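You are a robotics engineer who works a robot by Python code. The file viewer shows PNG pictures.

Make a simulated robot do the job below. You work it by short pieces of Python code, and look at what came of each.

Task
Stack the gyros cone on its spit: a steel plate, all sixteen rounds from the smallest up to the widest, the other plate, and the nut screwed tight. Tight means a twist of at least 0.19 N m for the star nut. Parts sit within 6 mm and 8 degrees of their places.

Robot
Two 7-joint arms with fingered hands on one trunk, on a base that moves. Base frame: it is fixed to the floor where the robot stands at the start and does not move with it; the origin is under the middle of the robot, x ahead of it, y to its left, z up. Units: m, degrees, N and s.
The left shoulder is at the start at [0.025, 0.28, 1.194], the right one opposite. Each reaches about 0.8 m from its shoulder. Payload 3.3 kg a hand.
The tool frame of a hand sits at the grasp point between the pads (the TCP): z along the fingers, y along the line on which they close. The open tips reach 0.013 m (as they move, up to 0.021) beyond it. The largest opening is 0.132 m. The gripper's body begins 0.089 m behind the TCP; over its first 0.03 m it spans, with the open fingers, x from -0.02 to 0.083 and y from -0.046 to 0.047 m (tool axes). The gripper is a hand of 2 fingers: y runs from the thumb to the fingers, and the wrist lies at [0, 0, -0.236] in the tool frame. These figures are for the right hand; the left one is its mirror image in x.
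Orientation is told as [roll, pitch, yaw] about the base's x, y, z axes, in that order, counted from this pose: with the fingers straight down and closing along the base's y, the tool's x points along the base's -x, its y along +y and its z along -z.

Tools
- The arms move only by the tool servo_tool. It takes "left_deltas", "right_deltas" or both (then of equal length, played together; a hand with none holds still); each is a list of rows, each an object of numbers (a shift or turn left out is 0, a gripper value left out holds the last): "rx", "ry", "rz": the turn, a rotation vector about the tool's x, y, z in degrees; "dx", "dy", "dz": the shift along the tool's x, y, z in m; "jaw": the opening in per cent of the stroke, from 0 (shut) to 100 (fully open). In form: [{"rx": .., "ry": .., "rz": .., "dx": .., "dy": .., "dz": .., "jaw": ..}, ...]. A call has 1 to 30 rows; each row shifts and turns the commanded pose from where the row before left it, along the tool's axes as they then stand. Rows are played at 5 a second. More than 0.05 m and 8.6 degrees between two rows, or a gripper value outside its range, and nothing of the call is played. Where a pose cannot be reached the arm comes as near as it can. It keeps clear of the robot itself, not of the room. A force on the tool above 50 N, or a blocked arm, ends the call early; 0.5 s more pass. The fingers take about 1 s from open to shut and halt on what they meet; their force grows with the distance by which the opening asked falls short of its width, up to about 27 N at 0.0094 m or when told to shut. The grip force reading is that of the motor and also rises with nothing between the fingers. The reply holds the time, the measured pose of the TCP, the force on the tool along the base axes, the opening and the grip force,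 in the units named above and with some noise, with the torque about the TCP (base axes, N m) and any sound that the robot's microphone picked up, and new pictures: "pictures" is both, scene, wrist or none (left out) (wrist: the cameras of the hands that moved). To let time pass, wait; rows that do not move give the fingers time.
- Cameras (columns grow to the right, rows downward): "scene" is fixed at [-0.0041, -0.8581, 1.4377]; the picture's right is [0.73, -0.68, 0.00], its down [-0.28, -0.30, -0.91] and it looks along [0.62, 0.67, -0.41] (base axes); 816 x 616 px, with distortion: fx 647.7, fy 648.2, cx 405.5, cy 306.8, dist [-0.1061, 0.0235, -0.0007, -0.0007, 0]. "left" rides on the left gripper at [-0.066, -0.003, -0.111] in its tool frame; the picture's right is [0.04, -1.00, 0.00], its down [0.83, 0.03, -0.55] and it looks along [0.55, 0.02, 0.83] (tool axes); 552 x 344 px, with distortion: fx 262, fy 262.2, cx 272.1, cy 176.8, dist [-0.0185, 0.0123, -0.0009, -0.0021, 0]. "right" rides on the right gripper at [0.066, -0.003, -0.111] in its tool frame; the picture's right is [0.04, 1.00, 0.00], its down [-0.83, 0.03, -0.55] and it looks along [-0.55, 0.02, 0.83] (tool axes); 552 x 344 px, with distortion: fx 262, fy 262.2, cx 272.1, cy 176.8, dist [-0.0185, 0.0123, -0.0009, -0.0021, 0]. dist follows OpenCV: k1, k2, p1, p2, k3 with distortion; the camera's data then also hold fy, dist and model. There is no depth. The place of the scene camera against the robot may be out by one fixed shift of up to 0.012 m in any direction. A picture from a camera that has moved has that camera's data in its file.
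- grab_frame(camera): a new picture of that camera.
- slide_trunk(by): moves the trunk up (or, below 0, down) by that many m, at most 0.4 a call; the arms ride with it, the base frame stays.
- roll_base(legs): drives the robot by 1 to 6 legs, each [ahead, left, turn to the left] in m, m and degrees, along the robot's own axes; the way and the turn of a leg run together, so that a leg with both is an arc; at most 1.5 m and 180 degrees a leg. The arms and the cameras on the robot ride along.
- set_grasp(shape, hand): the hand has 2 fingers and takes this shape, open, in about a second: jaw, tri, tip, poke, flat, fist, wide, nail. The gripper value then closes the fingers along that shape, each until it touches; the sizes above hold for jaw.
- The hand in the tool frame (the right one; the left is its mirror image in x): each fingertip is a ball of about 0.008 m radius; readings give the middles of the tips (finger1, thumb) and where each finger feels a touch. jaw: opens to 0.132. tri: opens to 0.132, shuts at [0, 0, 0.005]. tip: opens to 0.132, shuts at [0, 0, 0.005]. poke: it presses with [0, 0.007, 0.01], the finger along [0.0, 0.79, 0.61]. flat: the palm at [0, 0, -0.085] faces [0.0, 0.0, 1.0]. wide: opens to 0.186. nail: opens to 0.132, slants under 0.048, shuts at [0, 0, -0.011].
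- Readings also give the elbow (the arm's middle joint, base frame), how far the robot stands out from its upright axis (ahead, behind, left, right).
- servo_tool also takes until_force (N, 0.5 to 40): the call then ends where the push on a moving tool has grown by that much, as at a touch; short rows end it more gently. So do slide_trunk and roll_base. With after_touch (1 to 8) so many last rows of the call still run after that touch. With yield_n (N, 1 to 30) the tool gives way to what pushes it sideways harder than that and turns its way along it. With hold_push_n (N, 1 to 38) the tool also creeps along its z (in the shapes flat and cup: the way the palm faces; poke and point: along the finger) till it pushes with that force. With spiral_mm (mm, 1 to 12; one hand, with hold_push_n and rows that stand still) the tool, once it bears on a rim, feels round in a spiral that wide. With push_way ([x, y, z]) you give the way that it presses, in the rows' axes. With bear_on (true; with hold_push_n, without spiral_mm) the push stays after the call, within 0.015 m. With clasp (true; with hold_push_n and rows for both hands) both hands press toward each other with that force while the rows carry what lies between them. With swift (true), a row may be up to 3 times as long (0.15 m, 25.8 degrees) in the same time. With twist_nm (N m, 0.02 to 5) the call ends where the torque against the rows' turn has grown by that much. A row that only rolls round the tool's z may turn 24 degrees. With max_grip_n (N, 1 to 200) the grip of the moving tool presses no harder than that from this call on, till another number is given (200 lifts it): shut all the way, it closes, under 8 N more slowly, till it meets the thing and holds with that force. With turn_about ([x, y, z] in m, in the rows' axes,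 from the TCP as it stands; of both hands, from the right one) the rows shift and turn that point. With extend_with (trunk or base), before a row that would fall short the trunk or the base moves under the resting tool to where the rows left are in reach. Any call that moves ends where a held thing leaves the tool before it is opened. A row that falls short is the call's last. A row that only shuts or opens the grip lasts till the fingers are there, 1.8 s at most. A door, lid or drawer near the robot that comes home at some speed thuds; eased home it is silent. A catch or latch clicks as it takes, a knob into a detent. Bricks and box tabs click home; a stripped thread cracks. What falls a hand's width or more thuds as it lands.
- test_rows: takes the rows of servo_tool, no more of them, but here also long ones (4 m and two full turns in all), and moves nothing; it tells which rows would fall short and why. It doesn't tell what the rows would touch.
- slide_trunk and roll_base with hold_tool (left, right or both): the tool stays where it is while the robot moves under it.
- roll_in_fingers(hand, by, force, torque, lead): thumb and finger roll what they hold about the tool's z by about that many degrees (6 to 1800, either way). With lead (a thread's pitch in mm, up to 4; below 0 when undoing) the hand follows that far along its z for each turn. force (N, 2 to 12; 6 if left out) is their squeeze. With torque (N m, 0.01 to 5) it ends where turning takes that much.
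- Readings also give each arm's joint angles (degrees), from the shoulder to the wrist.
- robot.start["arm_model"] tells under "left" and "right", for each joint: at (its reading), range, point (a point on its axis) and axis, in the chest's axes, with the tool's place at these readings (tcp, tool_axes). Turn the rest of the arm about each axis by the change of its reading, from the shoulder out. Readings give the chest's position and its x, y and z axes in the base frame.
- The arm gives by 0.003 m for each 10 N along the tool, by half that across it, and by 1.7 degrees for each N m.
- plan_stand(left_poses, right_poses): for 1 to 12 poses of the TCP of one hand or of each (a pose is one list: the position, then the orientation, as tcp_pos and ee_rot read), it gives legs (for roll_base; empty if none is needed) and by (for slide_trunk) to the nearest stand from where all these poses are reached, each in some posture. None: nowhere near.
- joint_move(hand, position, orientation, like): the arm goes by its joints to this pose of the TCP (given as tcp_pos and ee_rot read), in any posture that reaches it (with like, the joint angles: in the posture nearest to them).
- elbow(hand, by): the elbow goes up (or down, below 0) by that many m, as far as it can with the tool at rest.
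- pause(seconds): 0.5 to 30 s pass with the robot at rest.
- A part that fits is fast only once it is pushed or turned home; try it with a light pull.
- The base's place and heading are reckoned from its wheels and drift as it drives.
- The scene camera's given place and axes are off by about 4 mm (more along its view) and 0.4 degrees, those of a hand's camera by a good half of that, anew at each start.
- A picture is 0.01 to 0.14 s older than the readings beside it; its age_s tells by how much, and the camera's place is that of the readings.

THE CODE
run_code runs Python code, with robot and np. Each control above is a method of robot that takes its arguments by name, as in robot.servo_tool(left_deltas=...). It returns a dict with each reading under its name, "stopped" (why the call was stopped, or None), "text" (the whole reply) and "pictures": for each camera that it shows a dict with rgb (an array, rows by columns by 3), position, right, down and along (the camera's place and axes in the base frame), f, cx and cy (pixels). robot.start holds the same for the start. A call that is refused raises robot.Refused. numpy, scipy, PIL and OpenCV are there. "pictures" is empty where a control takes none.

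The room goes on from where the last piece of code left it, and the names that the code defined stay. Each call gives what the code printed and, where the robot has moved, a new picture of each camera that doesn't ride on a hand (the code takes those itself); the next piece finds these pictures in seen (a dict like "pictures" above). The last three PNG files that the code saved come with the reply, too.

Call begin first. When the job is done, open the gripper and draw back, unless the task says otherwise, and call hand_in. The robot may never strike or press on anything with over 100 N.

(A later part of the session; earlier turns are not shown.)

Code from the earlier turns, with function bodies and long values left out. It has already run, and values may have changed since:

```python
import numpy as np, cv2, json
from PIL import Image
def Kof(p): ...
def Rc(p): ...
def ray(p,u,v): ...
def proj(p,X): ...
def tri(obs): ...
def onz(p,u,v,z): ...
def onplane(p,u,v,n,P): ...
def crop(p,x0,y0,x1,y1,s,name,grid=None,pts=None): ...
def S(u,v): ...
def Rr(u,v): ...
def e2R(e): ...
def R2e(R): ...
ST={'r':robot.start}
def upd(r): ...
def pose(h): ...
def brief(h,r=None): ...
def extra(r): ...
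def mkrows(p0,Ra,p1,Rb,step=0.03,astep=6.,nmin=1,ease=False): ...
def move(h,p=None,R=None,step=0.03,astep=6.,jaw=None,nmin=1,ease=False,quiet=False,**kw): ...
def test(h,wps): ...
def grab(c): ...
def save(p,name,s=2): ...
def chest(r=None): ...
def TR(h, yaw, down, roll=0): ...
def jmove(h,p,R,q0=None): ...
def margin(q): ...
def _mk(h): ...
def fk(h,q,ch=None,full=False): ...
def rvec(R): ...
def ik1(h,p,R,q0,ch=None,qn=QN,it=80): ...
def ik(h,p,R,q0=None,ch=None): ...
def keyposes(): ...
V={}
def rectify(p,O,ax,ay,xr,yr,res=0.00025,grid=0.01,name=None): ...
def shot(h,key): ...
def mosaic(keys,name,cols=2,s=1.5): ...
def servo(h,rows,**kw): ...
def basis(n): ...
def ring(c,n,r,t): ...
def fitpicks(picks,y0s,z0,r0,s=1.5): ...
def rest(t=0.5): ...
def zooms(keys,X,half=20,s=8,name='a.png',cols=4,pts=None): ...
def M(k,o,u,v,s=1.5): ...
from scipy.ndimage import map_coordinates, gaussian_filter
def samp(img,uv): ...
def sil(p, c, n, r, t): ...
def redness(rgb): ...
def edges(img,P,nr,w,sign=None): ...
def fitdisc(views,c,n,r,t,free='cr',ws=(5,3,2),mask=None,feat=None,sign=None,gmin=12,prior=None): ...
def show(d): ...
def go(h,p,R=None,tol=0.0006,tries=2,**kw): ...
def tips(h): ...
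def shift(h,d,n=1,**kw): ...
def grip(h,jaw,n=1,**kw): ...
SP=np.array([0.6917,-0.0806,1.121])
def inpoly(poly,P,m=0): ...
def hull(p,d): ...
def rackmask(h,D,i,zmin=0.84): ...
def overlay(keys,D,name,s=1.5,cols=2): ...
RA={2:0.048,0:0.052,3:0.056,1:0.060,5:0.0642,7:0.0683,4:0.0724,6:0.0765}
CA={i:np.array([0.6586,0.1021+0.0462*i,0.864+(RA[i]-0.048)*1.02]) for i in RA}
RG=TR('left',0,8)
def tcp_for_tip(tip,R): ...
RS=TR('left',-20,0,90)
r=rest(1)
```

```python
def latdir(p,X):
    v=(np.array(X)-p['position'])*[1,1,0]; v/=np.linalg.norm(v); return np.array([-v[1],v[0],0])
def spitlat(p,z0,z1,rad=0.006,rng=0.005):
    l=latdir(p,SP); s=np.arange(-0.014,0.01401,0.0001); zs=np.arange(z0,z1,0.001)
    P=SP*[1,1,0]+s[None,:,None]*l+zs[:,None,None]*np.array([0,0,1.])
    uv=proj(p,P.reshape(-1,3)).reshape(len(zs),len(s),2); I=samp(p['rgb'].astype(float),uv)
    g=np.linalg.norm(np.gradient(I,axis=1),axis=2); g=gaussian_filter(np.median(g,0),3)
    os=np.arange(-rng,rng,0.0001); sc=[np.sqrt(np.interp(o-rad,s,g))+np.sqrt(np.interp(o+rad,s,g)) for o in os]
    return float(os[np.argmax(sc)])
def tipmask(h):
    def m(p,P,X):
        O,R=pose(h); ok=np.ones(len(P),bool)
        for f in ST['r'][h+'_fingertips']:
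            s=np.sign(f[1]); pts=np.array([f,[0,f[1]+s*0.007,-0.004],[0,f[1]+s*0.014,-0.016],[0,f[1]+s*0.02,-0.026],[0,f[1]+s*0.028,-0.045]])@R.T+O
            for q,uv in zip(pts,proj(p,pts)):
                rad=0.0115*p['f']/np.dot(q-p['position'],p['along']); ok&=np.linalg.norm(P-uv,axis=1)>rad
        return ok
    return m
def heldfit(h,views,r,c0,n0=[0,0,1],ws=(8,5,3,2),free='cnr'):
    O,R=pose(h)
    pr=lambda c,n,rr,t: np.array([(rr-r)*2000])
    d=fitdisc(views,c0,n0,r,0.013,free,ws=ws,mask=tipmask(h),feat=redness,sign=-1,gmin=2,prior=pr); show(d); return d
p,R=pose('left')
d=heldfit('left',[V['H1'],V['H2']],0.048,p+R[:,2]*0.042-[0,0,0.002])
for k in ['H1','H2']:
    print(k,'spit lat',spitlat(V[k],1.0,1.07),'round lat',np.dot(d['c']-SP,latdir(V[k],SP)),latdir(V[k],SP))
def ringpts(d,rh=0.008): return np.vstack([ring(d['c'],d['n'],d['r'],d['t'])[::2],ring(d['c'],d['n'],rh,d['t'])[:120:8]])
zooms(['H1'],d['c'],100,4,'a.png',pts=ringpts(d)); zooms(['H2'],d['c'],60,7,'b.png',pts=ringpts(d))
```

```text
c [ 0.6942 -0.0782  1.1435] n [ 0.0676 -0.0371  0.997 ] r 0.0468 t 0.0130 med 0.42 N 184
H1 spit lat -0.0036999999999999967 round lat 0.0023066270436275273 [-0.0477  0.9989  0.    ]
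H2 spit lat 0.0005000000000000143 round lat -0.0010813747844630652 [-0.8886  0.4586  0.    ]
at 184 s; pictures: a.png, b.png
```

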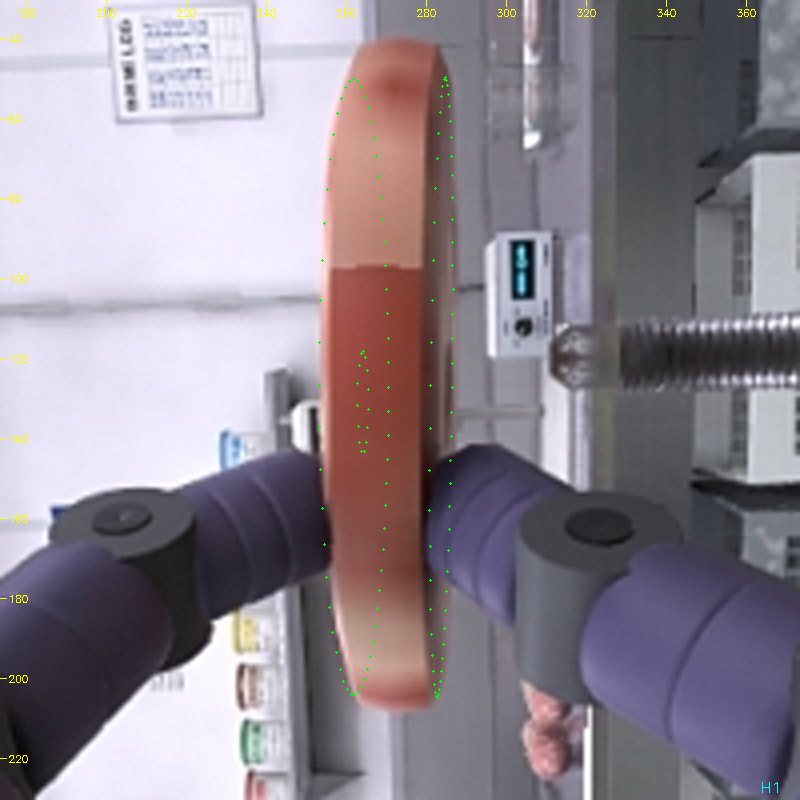

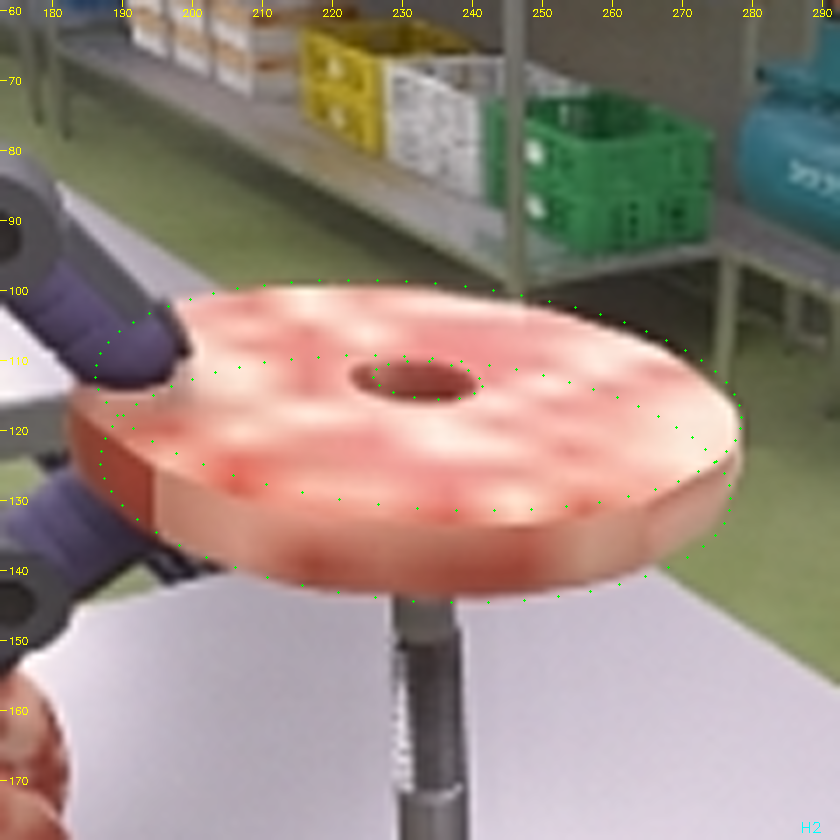

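```python
def warm(rgb):
    f=rgb.astype(float)+10; return np.log(f[...,0]/f[...,2])
def rect_plain(p,O,ax,ay,xs,ys):
    X,Y=np.meshgrid(xs,ys); P=np.array(O)+X.reshape(-1,1)*np.array(ax)+Y.reshape(-1,1)*np.array(ay)
    uv=proj(p,P).astype(np.float32); return cv2.remap(p['rgb'],uv[:,0].reshape(X.shape),uv[:,1].reshape(X.shape),cv2.INTER_CUBIC)
def own_bearing(h,p,r,thr=0.07):
    # lateral place (left +) of the round's centre from its tangents in the edge-on view
    O,R=p['tcp']; l=latdir(p,SP); D=np.linalg.norm((SP-p['position'])[:2]); res=0.0003
    xs=np.arange(0.2,-0.2,-res); zs=np.arange(0.02,-0.03,-res)
    im=rect_plain(p,np.r_[SP[:2],O[2]],l,[0,0,1],xs,zs)
    m=(cv2.GaussianBlur(warm(im),(0,0),1.5)>thr).astype(np.uint8); m=cv2.morphologyEx(m,cv2.MORPH_OPEN,np.ones((15,5),np.uint8))
    n,lab,st,_=cv2.connectedComponentsWithStats(m); j=1+st[1:,4].argmax()
    c0,c1=st[j,0],st[j,0]+st[j,2]-1
    valid=im[len(zs)//2].sum(1)>0
    a=np.arctan(xs[[c0,c1]]/D); okk=[bool(valid[max(c0-8,0)] and c0>0),bool(valid[min(c1+8,len(xs)-1)] and c1<len(xs)-1)]
    ha=np.arcsin(r/D); est=[D*np.tan(a[0]-ha),D*np.tan(a[1]+ha)]
    cen=np.mean([e for e,o in zip(est,okk) if o]) if any(okk) else np.nan
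    im=im.copy()
    for c in (c0,c1): cv2.line(im,(int(c),0),(int(c),len(zs)),(0,255,0),1)
    return cen,est,okk,(D*np.sin((a[0]-a[1])/2)),im,xs
def hole_bearing(p,zt,half=0.03):
    l=latdir(p,SP); res=0.0002; xs=np.arange(0.07,-0.07,-res); zs=np.arange(0.03,-0.05,-res)
    im=rect_plain(p,np.r_[SP[:2],zt],l,[0,0,1],xs,zs)
    g=np.log(im[...,1].astype(np.float32)+10); best=(-9,0,0)
    el=np.arctan2(p['position'][2]-zt,np.linalg.norm((SP-p['position'])[:2])); a=0.0092/res; b=a*np.tan(el)*0.85
    K=np.zeros((161,161),np.float32); Y,X=np.mgrid[-80:81,-80:81]; q=(X/a)**2+(Y/b)**2; q2=(X/(a+14))**2+(Y/(b+12))**2
    K[q<0.9]=-1/(q<0.9).sum(); rg=(q>1.15)&(q2<1); K[rg]=1/rg.sum()
    sc=cv2.filter2D(g,-1,K); sc[:,np.abs(xs)>half]=-9; sc[np.abs(zs)>0.010]=-9
    i,j=np.unravel_index(sc.argmax(),sc.shape); im=im.copy()
    cv2.ellipse(im,(int(j),int(i)),(int(a),int(b)),0,0,360,(0,255,0),1)
    return xs[j],zs[i]+zt,float(sc.max()),im,xs
def look(h,r,z0=1.02,z1=1.08,name='l.png',thr=0.07):
    o='right' if h=='left' else 'left'; rest(0.6)
    p1=shot(h,'H1'); p2=shot(o,'H2'); O,R=pose(h)
    s1=spitlat(p1,z0,z1,rng=0.007); s2=spitlat(p2,z0,z1,rng=0.007)
    c1,est,okk,rr,im1,xs1=own_bearing(h,p1,r,thr); c2,zh,sc,im2,xs2=hole_bearing(p2,O[2]+0.004)
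    for im,xs,s,c in ((im1,xs1,s1,c1),(im2,xs2,s2,c2)):
        k=int(np.abs(xs-s).argmin()); cv2.line(im,(k,im.shape[0]*2//3),(k,im.shape[0]),(0,255,255),1)
        k=int(np.abs(xs-c).argmin()); cv2.line(im,(k,0),(k,im.shape[0]*2//3),(0,255,0),1)
    off=np.linalg.solve(np.array([latdir(p1,SP)[:2],latdir(p2,SP)[:2]]),[c1-s1,c2-s2])
    print('own: spit %.1f round %.1f'%(s1*1e3,c1*1e3),(np.array(est)*1e3).round(1),okk,'r %.1f'%(rr*1e3),'| obs: spit %.1f hole %.1f z %.4f sc %.2f'%(s2*1e3,c2*1e3,zh,sc),'| off mm',(off*1e3).round(1))
    W=im1.shape[1]; low=np.zeros((400,W,3),np.uint8); low[:im2.shape[0],:im2.shape[1]]=im2[:400]; low[:344,710:710+552]=p1['rgb']
    Image.fromarray(np.vstack([im1,low])).save(name)
    return np.r_[off,0]
off=look('left',0.049,name='a.png')
shift('left',-off-[0,0,0.006],3); off=look('left',0.049)
```

```text
own: spit -3.7 round 1.0 [1.9 0.1] [True, True] r 49.8 | obs: spit 0.4 hole -0.0 z 1.1507 sc 0.74 | off mm [3.  4.8]
own: spit -3.6 round -3.8 [-1.3 -6.3] [True, True] r 51.4 | obs: spit 0.4 hole 1.0 z 1.1416 sc 0.76 | off mm [-0.8 -0.2]
at 187 s; pictures: scene, a.png, l.png
```

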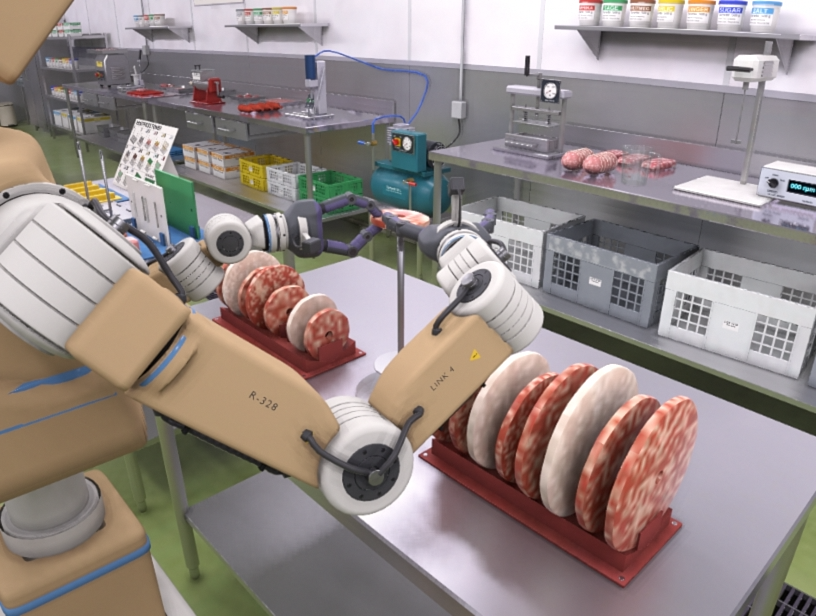

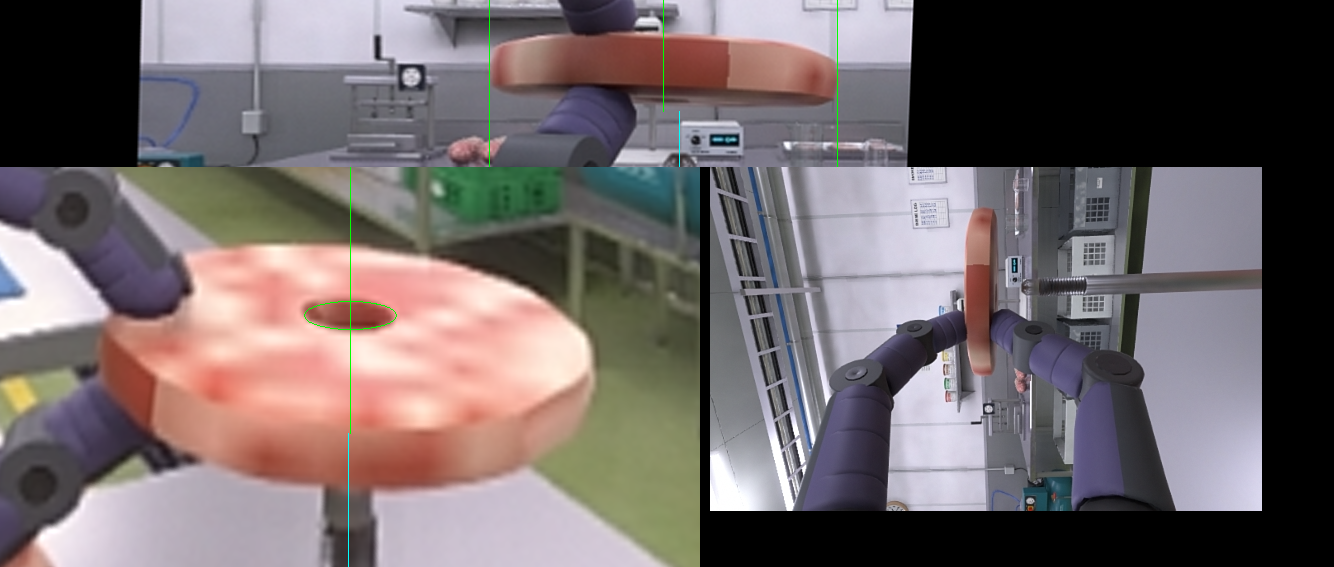

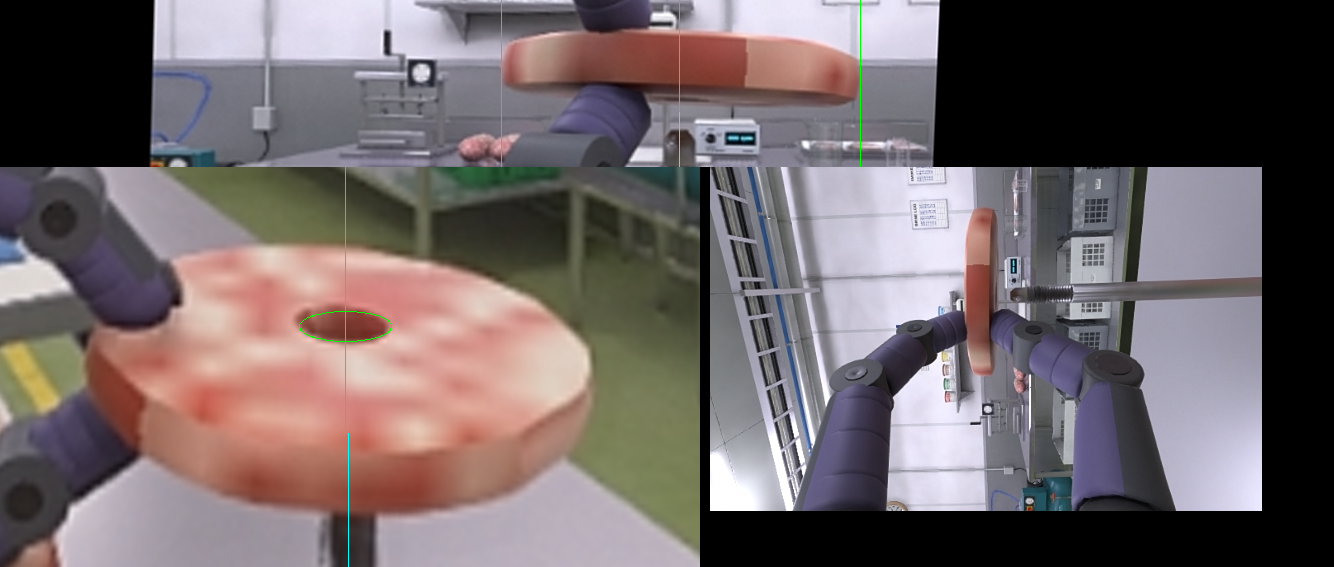

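```python
p,R=pose('left'); XY=p-off
r=move('left',np.r_[XY[:2],1.085],R,step=0.004,until_force=2.5)
if not r['stopped']:
    r=move('left',np.r_[XY[:2],0.867+0.038],R,step=0.008,until_force=4)
rest(); shot('left','H1'); shot('right','H2'); mosaic(['H1','H2'],'l.png')
```

```text
left t 189.7 p [0.6479, -0.0698, 1.0839] e [90.1, -0.1, -110.2] F [1.0, 0.1, -1.1] T [-0.01, 0.03, 0.01] w 0.0133 g 26.7 q [19.5, -4.1, -39.5, 97.2, 20.5, -25.7, 0.1] stop None
   | left_touch: [[0.0002, 0.0069, 0.0045], [0.0, -0.0061, 0.0032]]
   | left joints allow a turn about the tool's z of: [260.0, -10.0]
left t 197.5 p [0.6482, -0.0704, 0.9041] e [90.2, -0.1, -110.2] F [0.1, 0.0, -1.1] T [-0.02, 0.05, 0.01] w 0.0132 g 26.9 q [19.5, -6.4, -43.7, 56.1, 23.4, 11.6, 14.1] stop None
   | left_touch: [[0.0006, 0.0068, 0.0036], [0.0004, -0.0061, 0.0037]]
   | left joints allow a turn about the tool's z of: [270.0, 0.0]
at 198 s; pictures: scene, l.png
```

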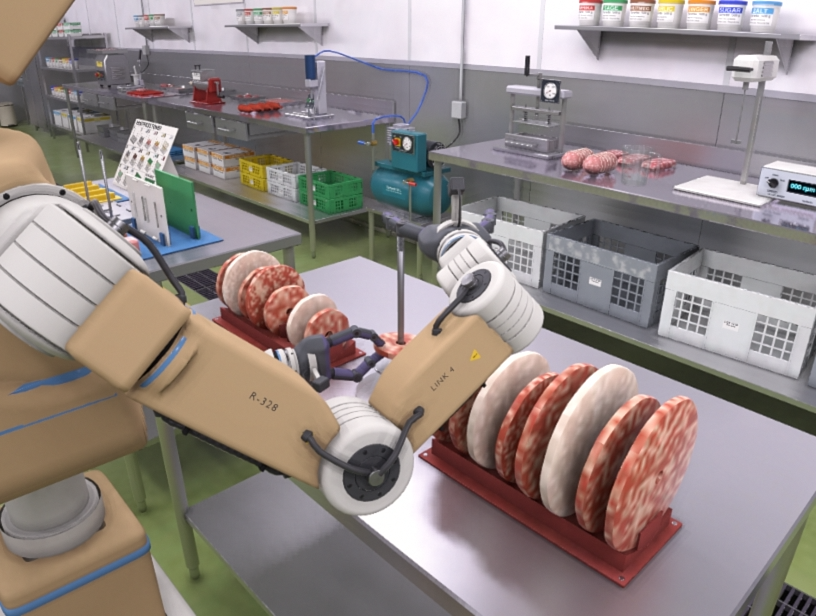

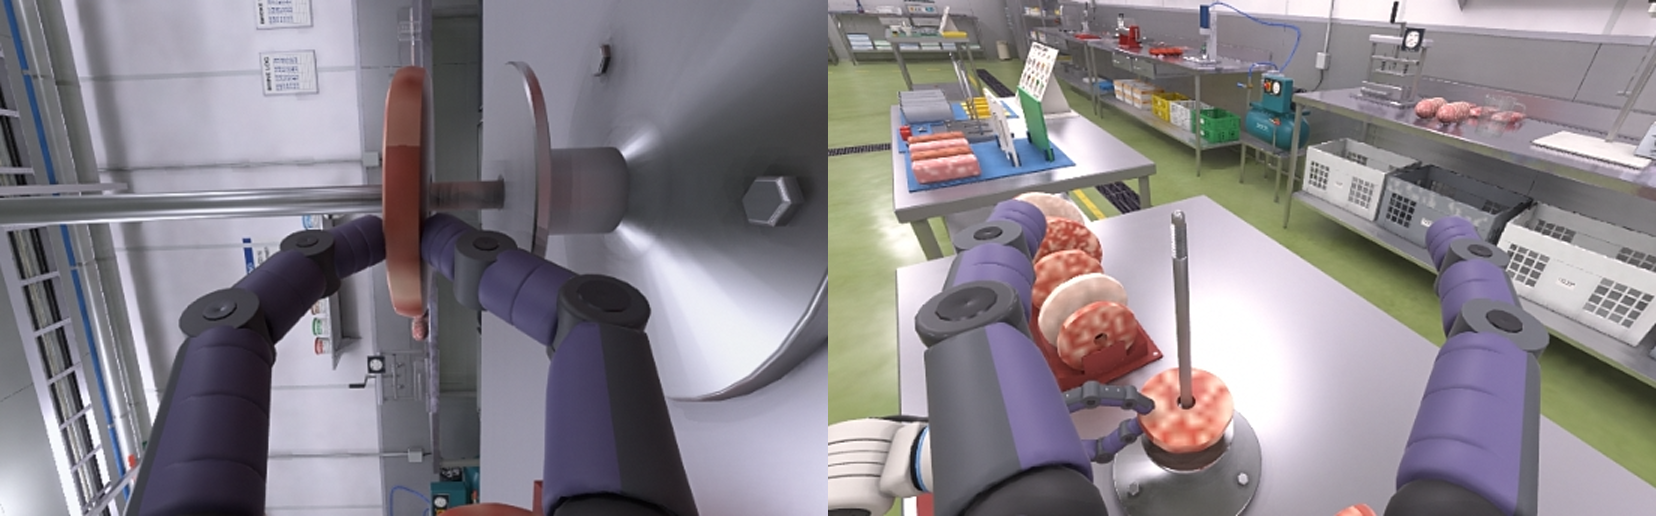

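```python
def release(h,back=0.05):
    r=servo(h,[dict(jaw=15),dict(),dict()]); brief(h); extra(r)
    r=servo(h,[dict(dz=-0.003) for i in range(6)]+[dict(dz=-(back-0.018)/4) for i in range(4)]); brief(h); extra(r)
release('left')
rest(); shot('left','H1'); shot('right','H2'); mosaic(['H1','H2'],'l.png')
```

```text
left t 199.2 p [0.648, -0.0701, 0.9043] e [90.2, -0.1, -110.2] F [0.6, -0.2, -0.6] T [-0.01, 0.03, 0.01] w 0.0186 g 0.0 q [19.4, -6.3, -43.8, 56.3, 23.4, 11.5, 14.1] stop None
   | left_mean force: [0.18, 0.0, -0.83]
   | left_touch: [[0.0001, 0.0075, 0.0028], [0.0001, -0.0083, 0.006]]
   | right_mean force: [-0.1, 0.09, 0.02]
   | left joints allow a turn about the tool's z of: [270.0, 0.0]
left t 201.8 p [0.6, -0.0537, 0.9044] e [90.2, -0.1, -110.2] F [0.4, -0.4, -1.1] T [0.01, -0.04, -0.02] w 0.0198 g 0.0 q [10.3, -0.1, -46.0, 71.7, 25.4, 7.7, 11.3] stop None
   | left joints allow a turn about the tool's z of: [250.0, -70.0]
at 202 s; pictures: scene, l.png
```

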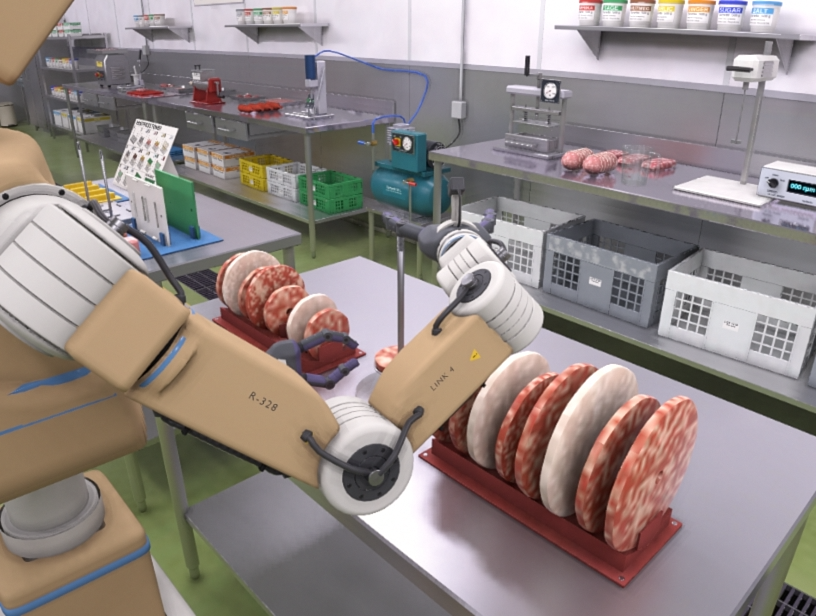

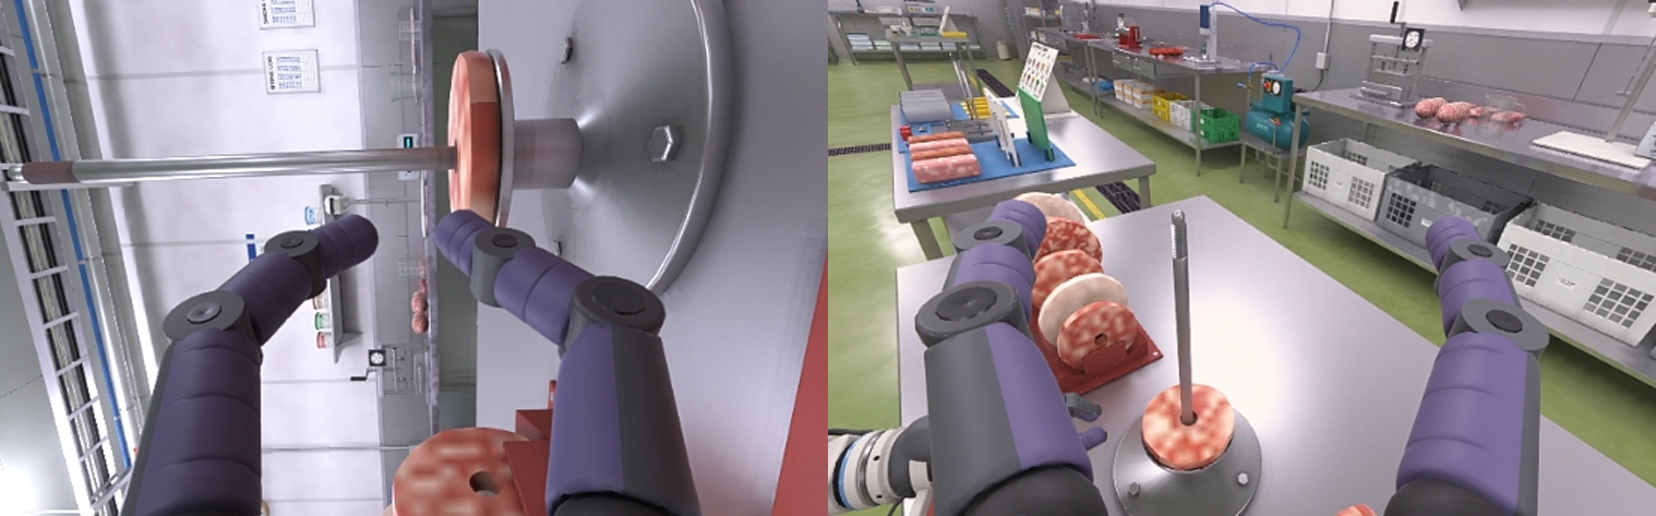

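```python
move('left',[0.58,-0.02,1.0],RS,quiet=True)
move('left',[0.66,0.0,1.19],TR('left',-25,0,90))
ims=[]
for sh,j in [('tip',11),('tri',11),('wide',8),('nail',11),('flat',30),('jaw',11)]:
    r=upd(robot.set_grasp(shape=sh,hand='left')); r=servo('left',[dict(jaw=j)]+[dict()]*5); print(sh,r['left_gripper_width'],r['left_fingertips'])
    p=grab('right'); O,R=pose('left'); ims.append(rectify(p,O,R[:,2],R[:,1],(-0.11,0.03),(-0.07,0.07),res=0.0003))
Image.fromarray(np.vstack([np.hstack(ims[:3]),np.hstack(ims[3:])])).save('a.png')
```

```text
left t 206.1 p [0.6594, -0.0022, 1.1892] e [90.0, -0.1, -115.2] F [-0.1, -0.1, -0.6] T [-0.01, -0.01, 0.04] w 0.0196 g 0.1 q [34.0, 13.9, -32.7, 112.0, -3.1, -44.1, 30.0] stop None
   | left joints allow a turn about the tool's z of: [270.0, -90.0]
tip 0.0133 [[-0.0004, 0.0153, 0.005], [-0.0003, -0.016, 0.0043]]
tri 0.0147 [[0.0001, 0.0149, 0.0047], [-0.0003, -0.0153, 0.0043]]
wide 0.0155 [[-0.0004, 0.0155, 0.0053], [-0.0002, -0.016, 0.0046]]
nail 0.0146 [[0.0002, 0.015, -0.011], [-0.0002, -0.0158, -0.0112]]
flat 0.0 [[-0.0002, 0.0333, 0.0166], [-0.0001, 0.0223, 0.002]]
jaw 0.0146 [[0.0006, 0.0165, 0.0053], [0.0005, -0.0154, 0.0056]]
at 237 s; pictures: scene, a.png
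```

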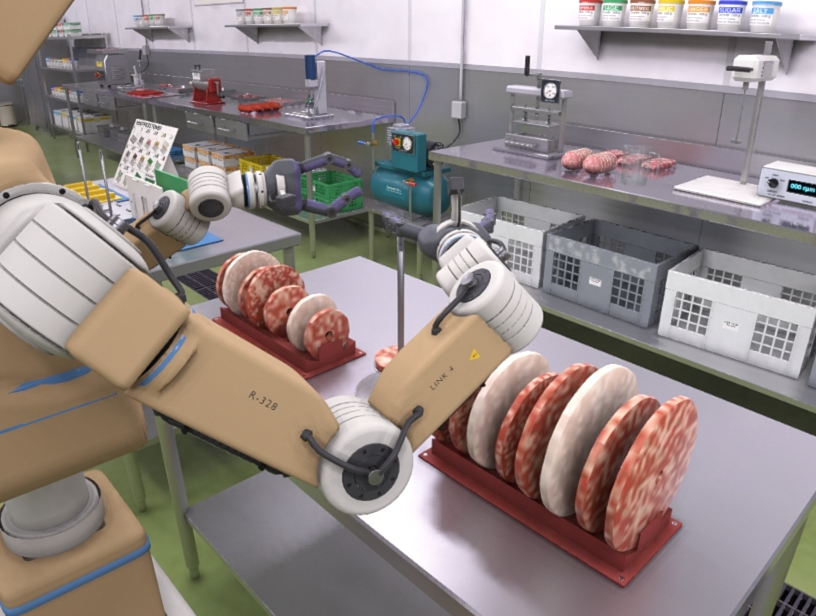

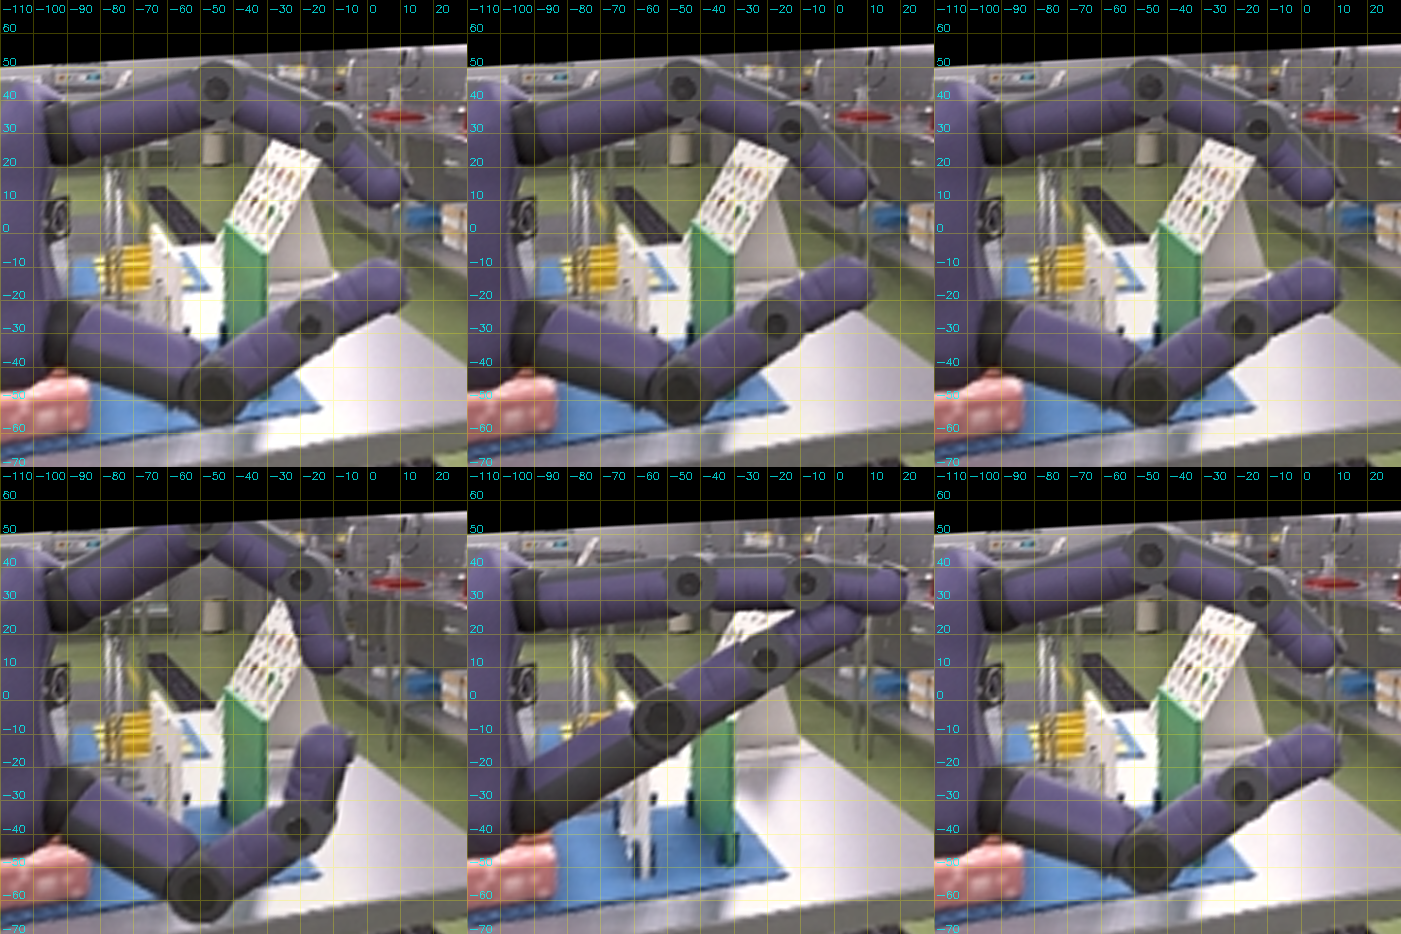

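```python
ims=[]
r=upd(robot.set_grasp(shape='flat',hand='left')); print(r['left_gripper_width'],r['left_fingertips'])
for j in [100,70,0]:
    r=servo('left',[dict(jaw=j)]+[dict()]*4); print(j,r['left_gripper_width'],r['left_fingertips'],r['left_grip_force'])
    p=grab('right'); O,R=pose('left'); ims.append(rectify(p,O,R[:,2],R[:,1],(-0.11,0.03),(-0.07,0.07),res=0.0003))
r=upd(robot.set_grasp(shape='jaw',hand='left')); r=servo('left',[dict(jaw=18)]+[dict()]*4)
Image.fromarray(np.hstack(ims)).save('a.png')
```

```text
0.0 [[-0.0006, 0.0304, 0.0155], [0.0005, 0.0202, 0.0033]]
100 0.0 [[-0.0003, 0.031, 0.0172], [0.0005, 0.0202, 0.0033]] 0.0
70 0.0 [[-0.0003, 0.031, 0.0172], [0.0005, 0.0202, 0.0033]] 0.0
0 0.0 [[-0.0003, 0.031, 0.0172], [0.0005, 0.0202, 0.0033]] 0.0
at 250 s; pictures: scene, a.png
```

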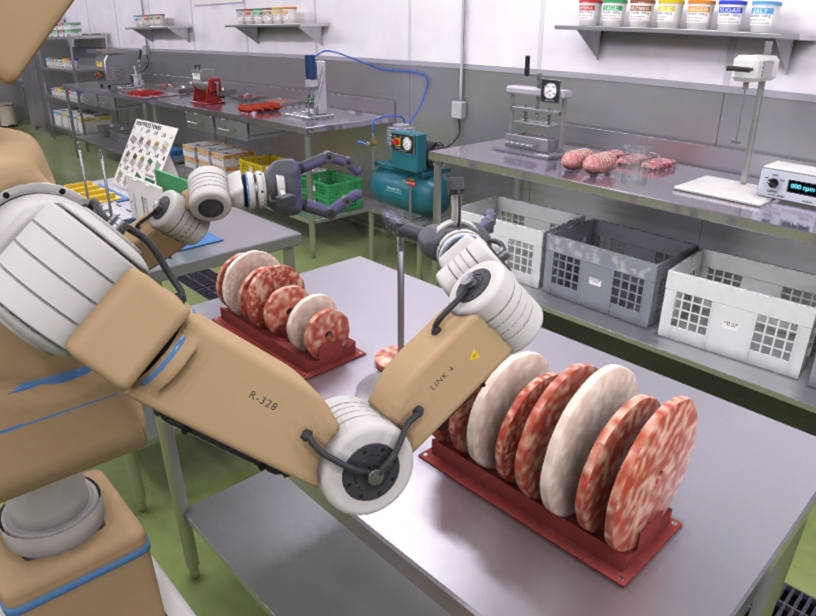

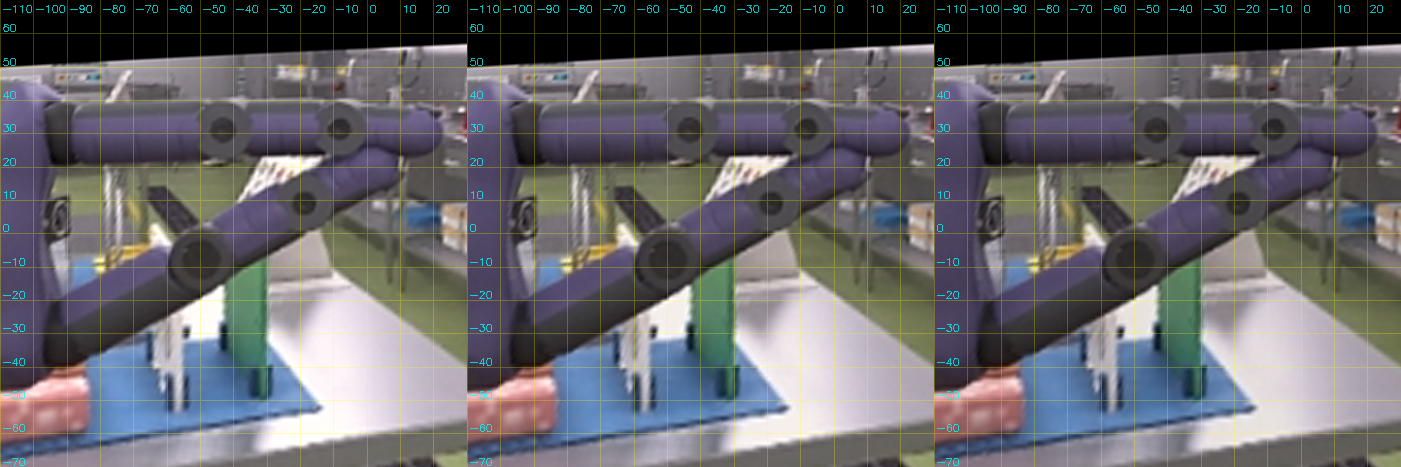

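```python
def tipat(c,r,d,th): return np.array(c)+(r-d)*np.array([-np.cos(np.radians(th)),0,np.sin(np.radians(th))])
def line_up(h,c,r,RG,d,th=0,yoff=0,jaw=16,via=None):
    T=tcp_for_tip(tipat(c,r,d,th)+[0,yoff,0],RG); a=RG[:,2]*[1,0,1]; a/=np.linalg.norm(a)
    rr=move(h,T-a*(d+0.035)+[0,0,0.025],RG,jaw=jaw,nmin=4,quiet=True,ease=True)
    if rr['stopped'] or 'out of reach' in rr['text']: brief(h); extra(rr); return None
    go(h,T-a*(d+0.014),RG,step=0.01,tol=0.001,tries=1); rest(); shot(h,'G')
    return T
def advance(h,T,RG,f=3.5):
    p,R=pose(h); r=move(h,T,RG,step=0.003,until_force=f,quiet=True); brief(h); print('  ',r.get(h+'_touch'),'left to go',(T-pose(h)[0]).round(4)); return r
move('left',[0.57,0.06,1.02],TR('left',-5,5,20),quiet=True)
i=0; RG=TR('left',10,8); T=line_up('left',CA[i],RA[i],RG,0.020,0,-0.0015)
overlay(['G'],[dict(c=CA[j],n=[0,1,0],r=RA[j],t=0.013) for j in (0,1,3)],'l.png',2)
```

```text
left t 257.4 p [0.5881, 0.1005, 0.8727] e [2.0, -82.3, 7.9] F [0.7, -0.4, -0.3] T [-0.04, -0.03, -0.01] w 0.021 g 0.0 q [-0.4, -7.9, -28.6, 78.0, 39.1, 4.1, 89.7] stop None
at 258 s; pictures: scene, l.png
```

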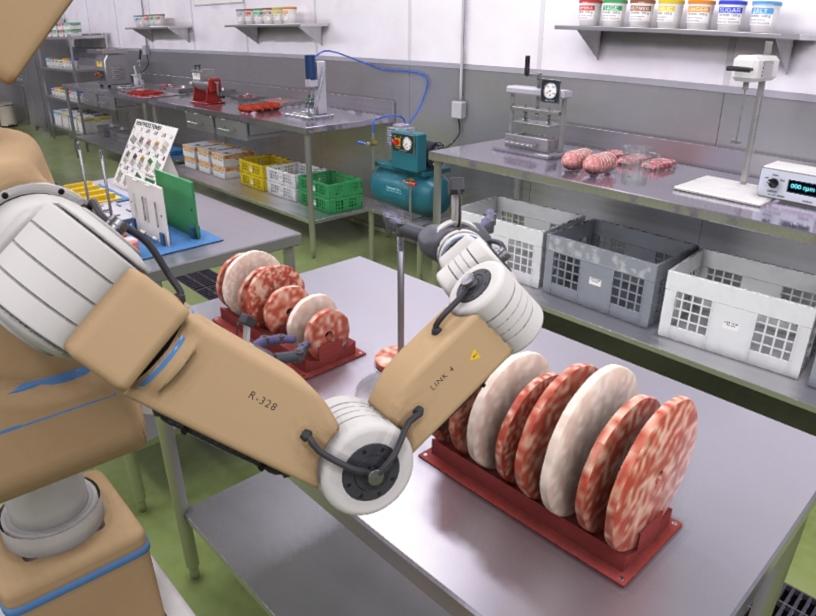

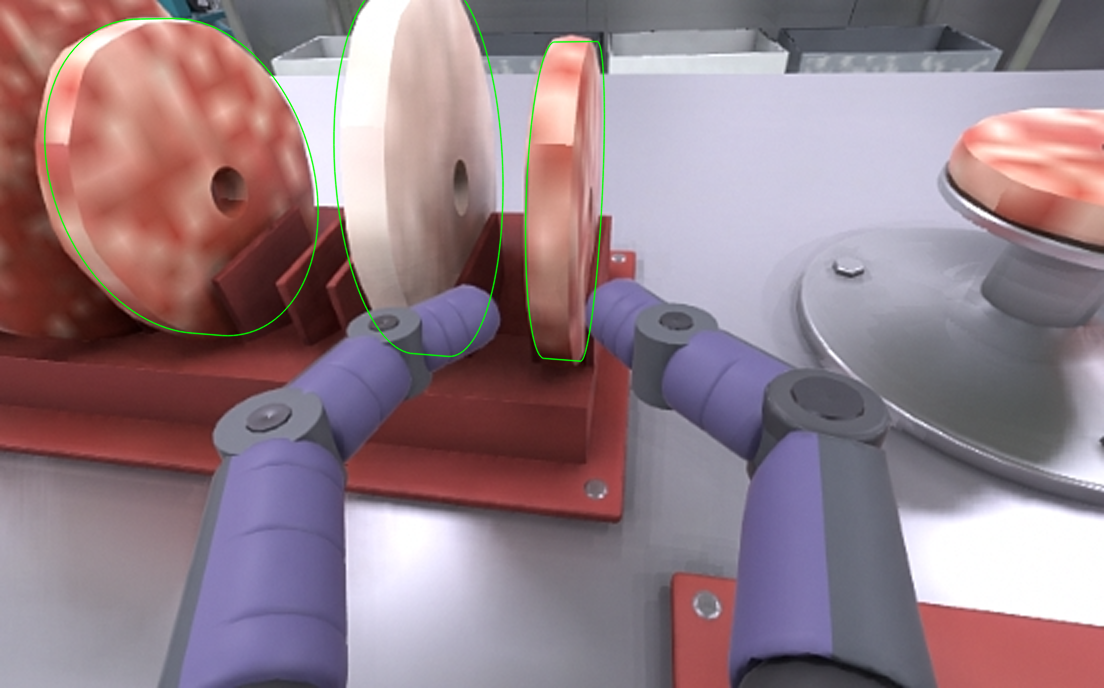

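```python
r=advance('left',T,RG)
shot('left','G1'); save(V['G1'],'l.png')
```

```text
left t 261.2 p [0.6229, 0.0983, 0.8685] e [0.8, -82.0, 9.2] F [0.6, 0.8, 0.3] T [-0.01, 0.01, 0.0] w 0.021 g 0.0 q [7.2, -8.5, -29.1, 68.6, 40.2, 3.6, 94.2] stop None
   None left to go [-0.0007  0.0015  0.0002]
at 261 s; pictures: scene, l.png
```

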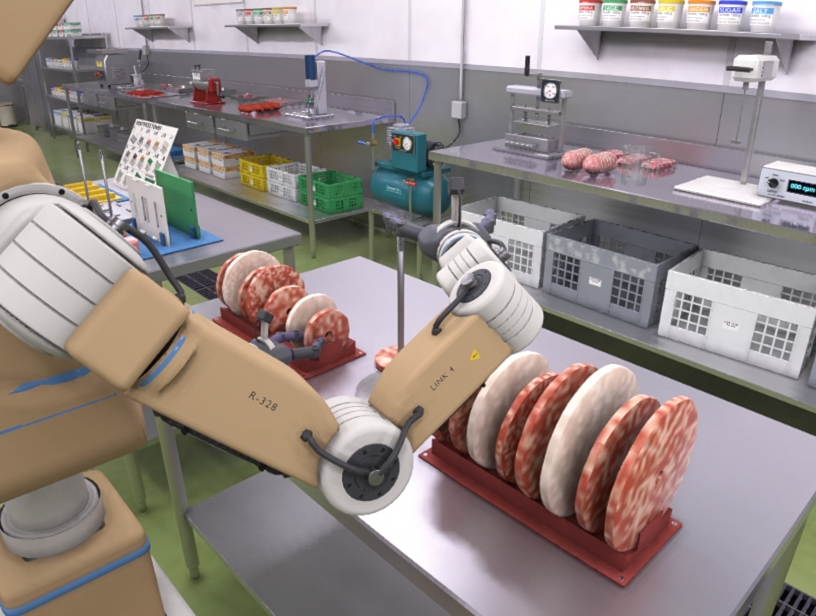

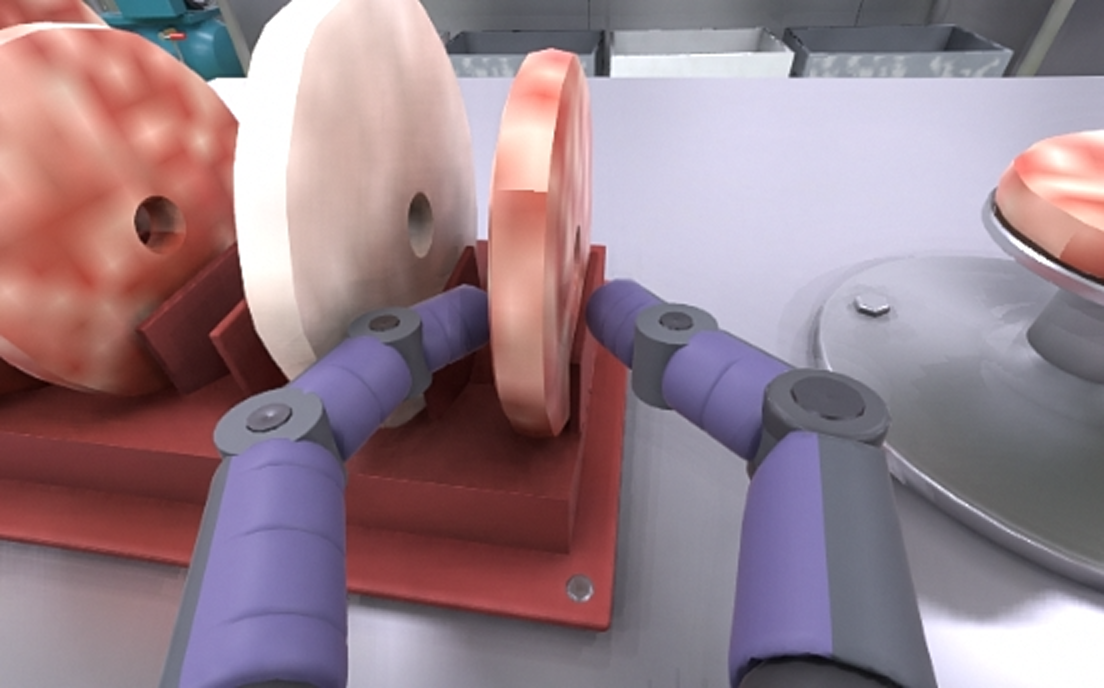

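```python
def ok(r): return not(r['stopped'] or 'out of reach' in r['text'])
def chk(r,h):
    if not ok(r): brief(h); extra(r); raise RuntimeError('move ended early')
def lift(h,up=0.085,back=0.035):
    chk(shift(h,[-0.006,0,0.02],5,until_force=10),h); brief(h); shot(h,'G2')
    chk(shift(h,[-(back-0.006),0,up-0.02],6),h)
    r=rest(0.8); print('  weight',r[h+'_mean force'],r[h+'_ft_torque'],r.get(h+'_touch')); shot(h,'G3')
def carry_left(r,d,pitch=0,hd=-20):
    global RS
    p,R=pose('left')
    chk(move('left',[0.585,min(p[1],0.18),1.05],TR('left',-3,5),step=0.025,quiet=True,ease=True),'left')
    RS=TR('left',hd,-pitch,90)
    chk(move('left',[0.60,0.03,1.155],RS,step=0.025,astep=7,ease=True,quiet=True),'left')
    z=RS[:,2]*[1,1,0]; z/=np.linalg.norm(z)
    chk(move('left',SP+[0,0,0.026]-z*(r-d+0.0045)+RS[:,0]*-0.003,RS,step=0.015,ease=True),'left')
shift('left',[0,0.0015,0]); grip('left',0,4,max_grip_n=27)
lift('left')
carry_left(RA[0],0.020)
off=look('left',RA[0]+0.001)
```

```text
left t 263.0 p [0.6234, 0.1023, 0.8694] e [0.8, -82.0, 9.1] F [0.4, -0.1, -0.5] T [0.02, -0.01, -0.03] w 0.0117 g 27.0 q [7.0, -8.1, -29.0, 69.1, 39.9, 3.3, 94.2] stop None
   | left_mean force: [0.0, -0.41, 0.34]
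   | left_touch: [[0.0003, 0.0066, 0.0024], [-0.0001, -0.0073, 0.004]]
   | right_mean force: [0.06, -0.07, 0.03]
   | left joints allow a turn about the tool's z of: [350.0, 0.0]
left t 264.4 p [0.6162, 0.1007, 0.8906] e [0.8, -81.8, 9.3] F [0.7, -1.0, -1.3] T [0.02, 0.07, -0.02] w 0.0117 g 27.1 q [4.8, -7.1, -30.2, 77.1, 40.8, -1.0, 90.6] stop None
  weight [0.09, -0.12, -1.54] [0.02, 0.08, 0.03] [[0.0001, 0.0071, 0.0038], [0.0003, -0.0063, 0.0037]]
left t 276.9 p [0.6568, -0.0711, 1.1469] e [89.9, 0.1, -110.1] F [0.4, -0.4, -1.6] T [-0.01, 0.01, 0.0] w 0.0118 g 27.3 q [33.1, 1.6, -49.5, 101.1, 28.5, -39.4, 7.8] stop None
   | left_touch: [[0.0002, 0.0068, 0.0037], [0.0, -0.0057, 0.0039]]
   | left joints allow a turn about the tool's z of: [340.0, -40.0]
own: spit -3.0 round -4.5 [-2.2 -6.7] [True, True] r 55.1 | obs: spit 0.4 hole 0.6 z 1.1486 sc 0.58 | off mm [-1.  -1.6]
at 278 s; pictures: scene, l.png
```

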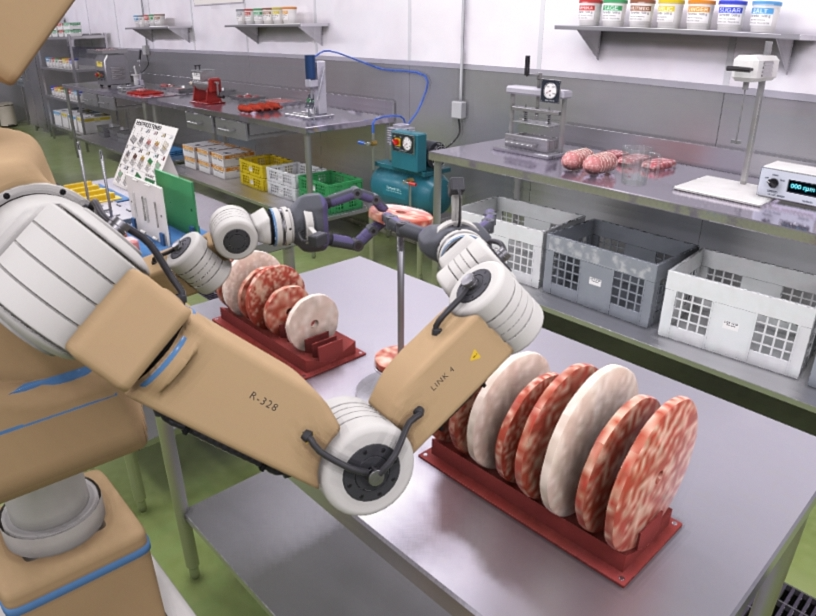

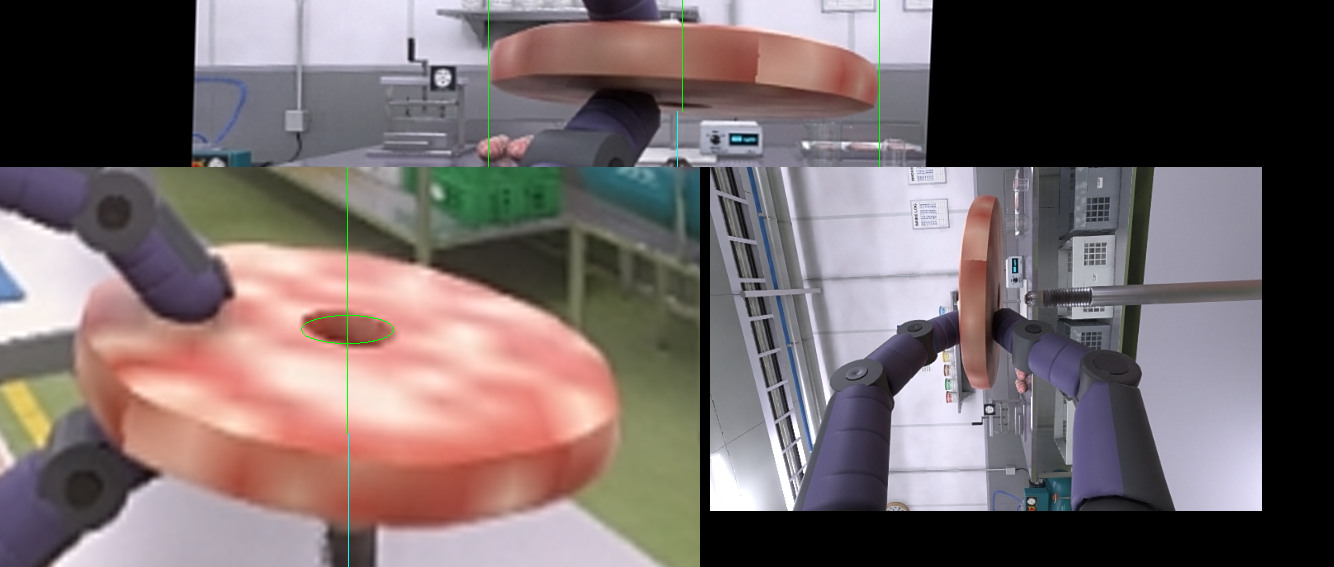

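```python
def thread(h,off,zrel,zmid=1.085,f1=2.5,f2=4):
    p,R=pose(h); XY=p-off
    chk(move(h,np.r_[XY[:2],p[2]-0.004],R,nmin=2,quiet=True),h)
    r=move(h,np.r_[XY[:2],max(zmid,zrel)],R,step=0.004,until_force=f1,quiet=True); brief(h)
    if ok(r) and zrel<zmid: r=move(h,np.r_[XY[:2],zrel],R,step=0.008,until_force=f2,quiet=True); brief(h)
    if not ok(r): extra(r)
    return ok(r)
def both(h,name='l.png'):
    rest(); shot(h,'H1'); shot('right' if h=='left' else 'left','H2'); mosaic(['H1','H2'],name)
NR=1
def top(n): return 0.867+0.013*n
if thread('left',off+[-0.001,-0.0005,0],top(1)+0.040):
    both('left','a.png'); release('left',0.06)
both('left')
```

```text
left t 281.7 p [0.6589, -0.0678, 1.083] e [90.0, 0.1, -110.1] F [-0.5, -0.2, -1.8] T [0.04, 0.04, -0.01] w 0.0115 g 27.5 q [28.6, 3.4, -51.5, 94.1, 28.4, -28.2, 11.6] stop None
left t 288.7 p [0.6588, -0.0712, 0.921] e [90.0, 0.1, -110.1] F [-0.1, 0.2, -1.1] T [0.05, 0.04, -0.02] w 0.0118 g 27.1 q [23.8, -3.6, -52.6, 56.9, 29.5, 5.9, 21.7] stop None
left t 290.7 p [0.6585, -0.0709, 0.9206] e [90.0, 0.1, -110.1] F [-0.5, -0.3, -1.6] T [-0.01, 0.0, 0.01] w 0.0196 g 0.0 q [23.8, -3.5, -52.6, 56.8, 29.5, 6.0, 21.7] stop None
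   | left_mean force: [-0.28, 0.26, -0.83]
   | left_touch: [-, [-0.0009, -0.0103, 0.0063]]
   | right_mean force: [0.03, -0.04, 0.02]
   | left joints allow a turn about the tool's z of: [270.0, -30.0]
left t 293.2 p [0.6022, -0.0505, 0.9217] e [90.0, 0.1, -110.1] F [0.0, 0.7, -0.1] T [0.02, 0.0, -0.02] w 0.0197 g 0.0 q [15.1, 5.1, -57.1, 74.9, 34.4, 0.9, 18.4] stop None
   | left joints allow a turn about the tool's z of: [240.0, -110.0]
at 294 s; pictures: scene, a.png, l.png
```

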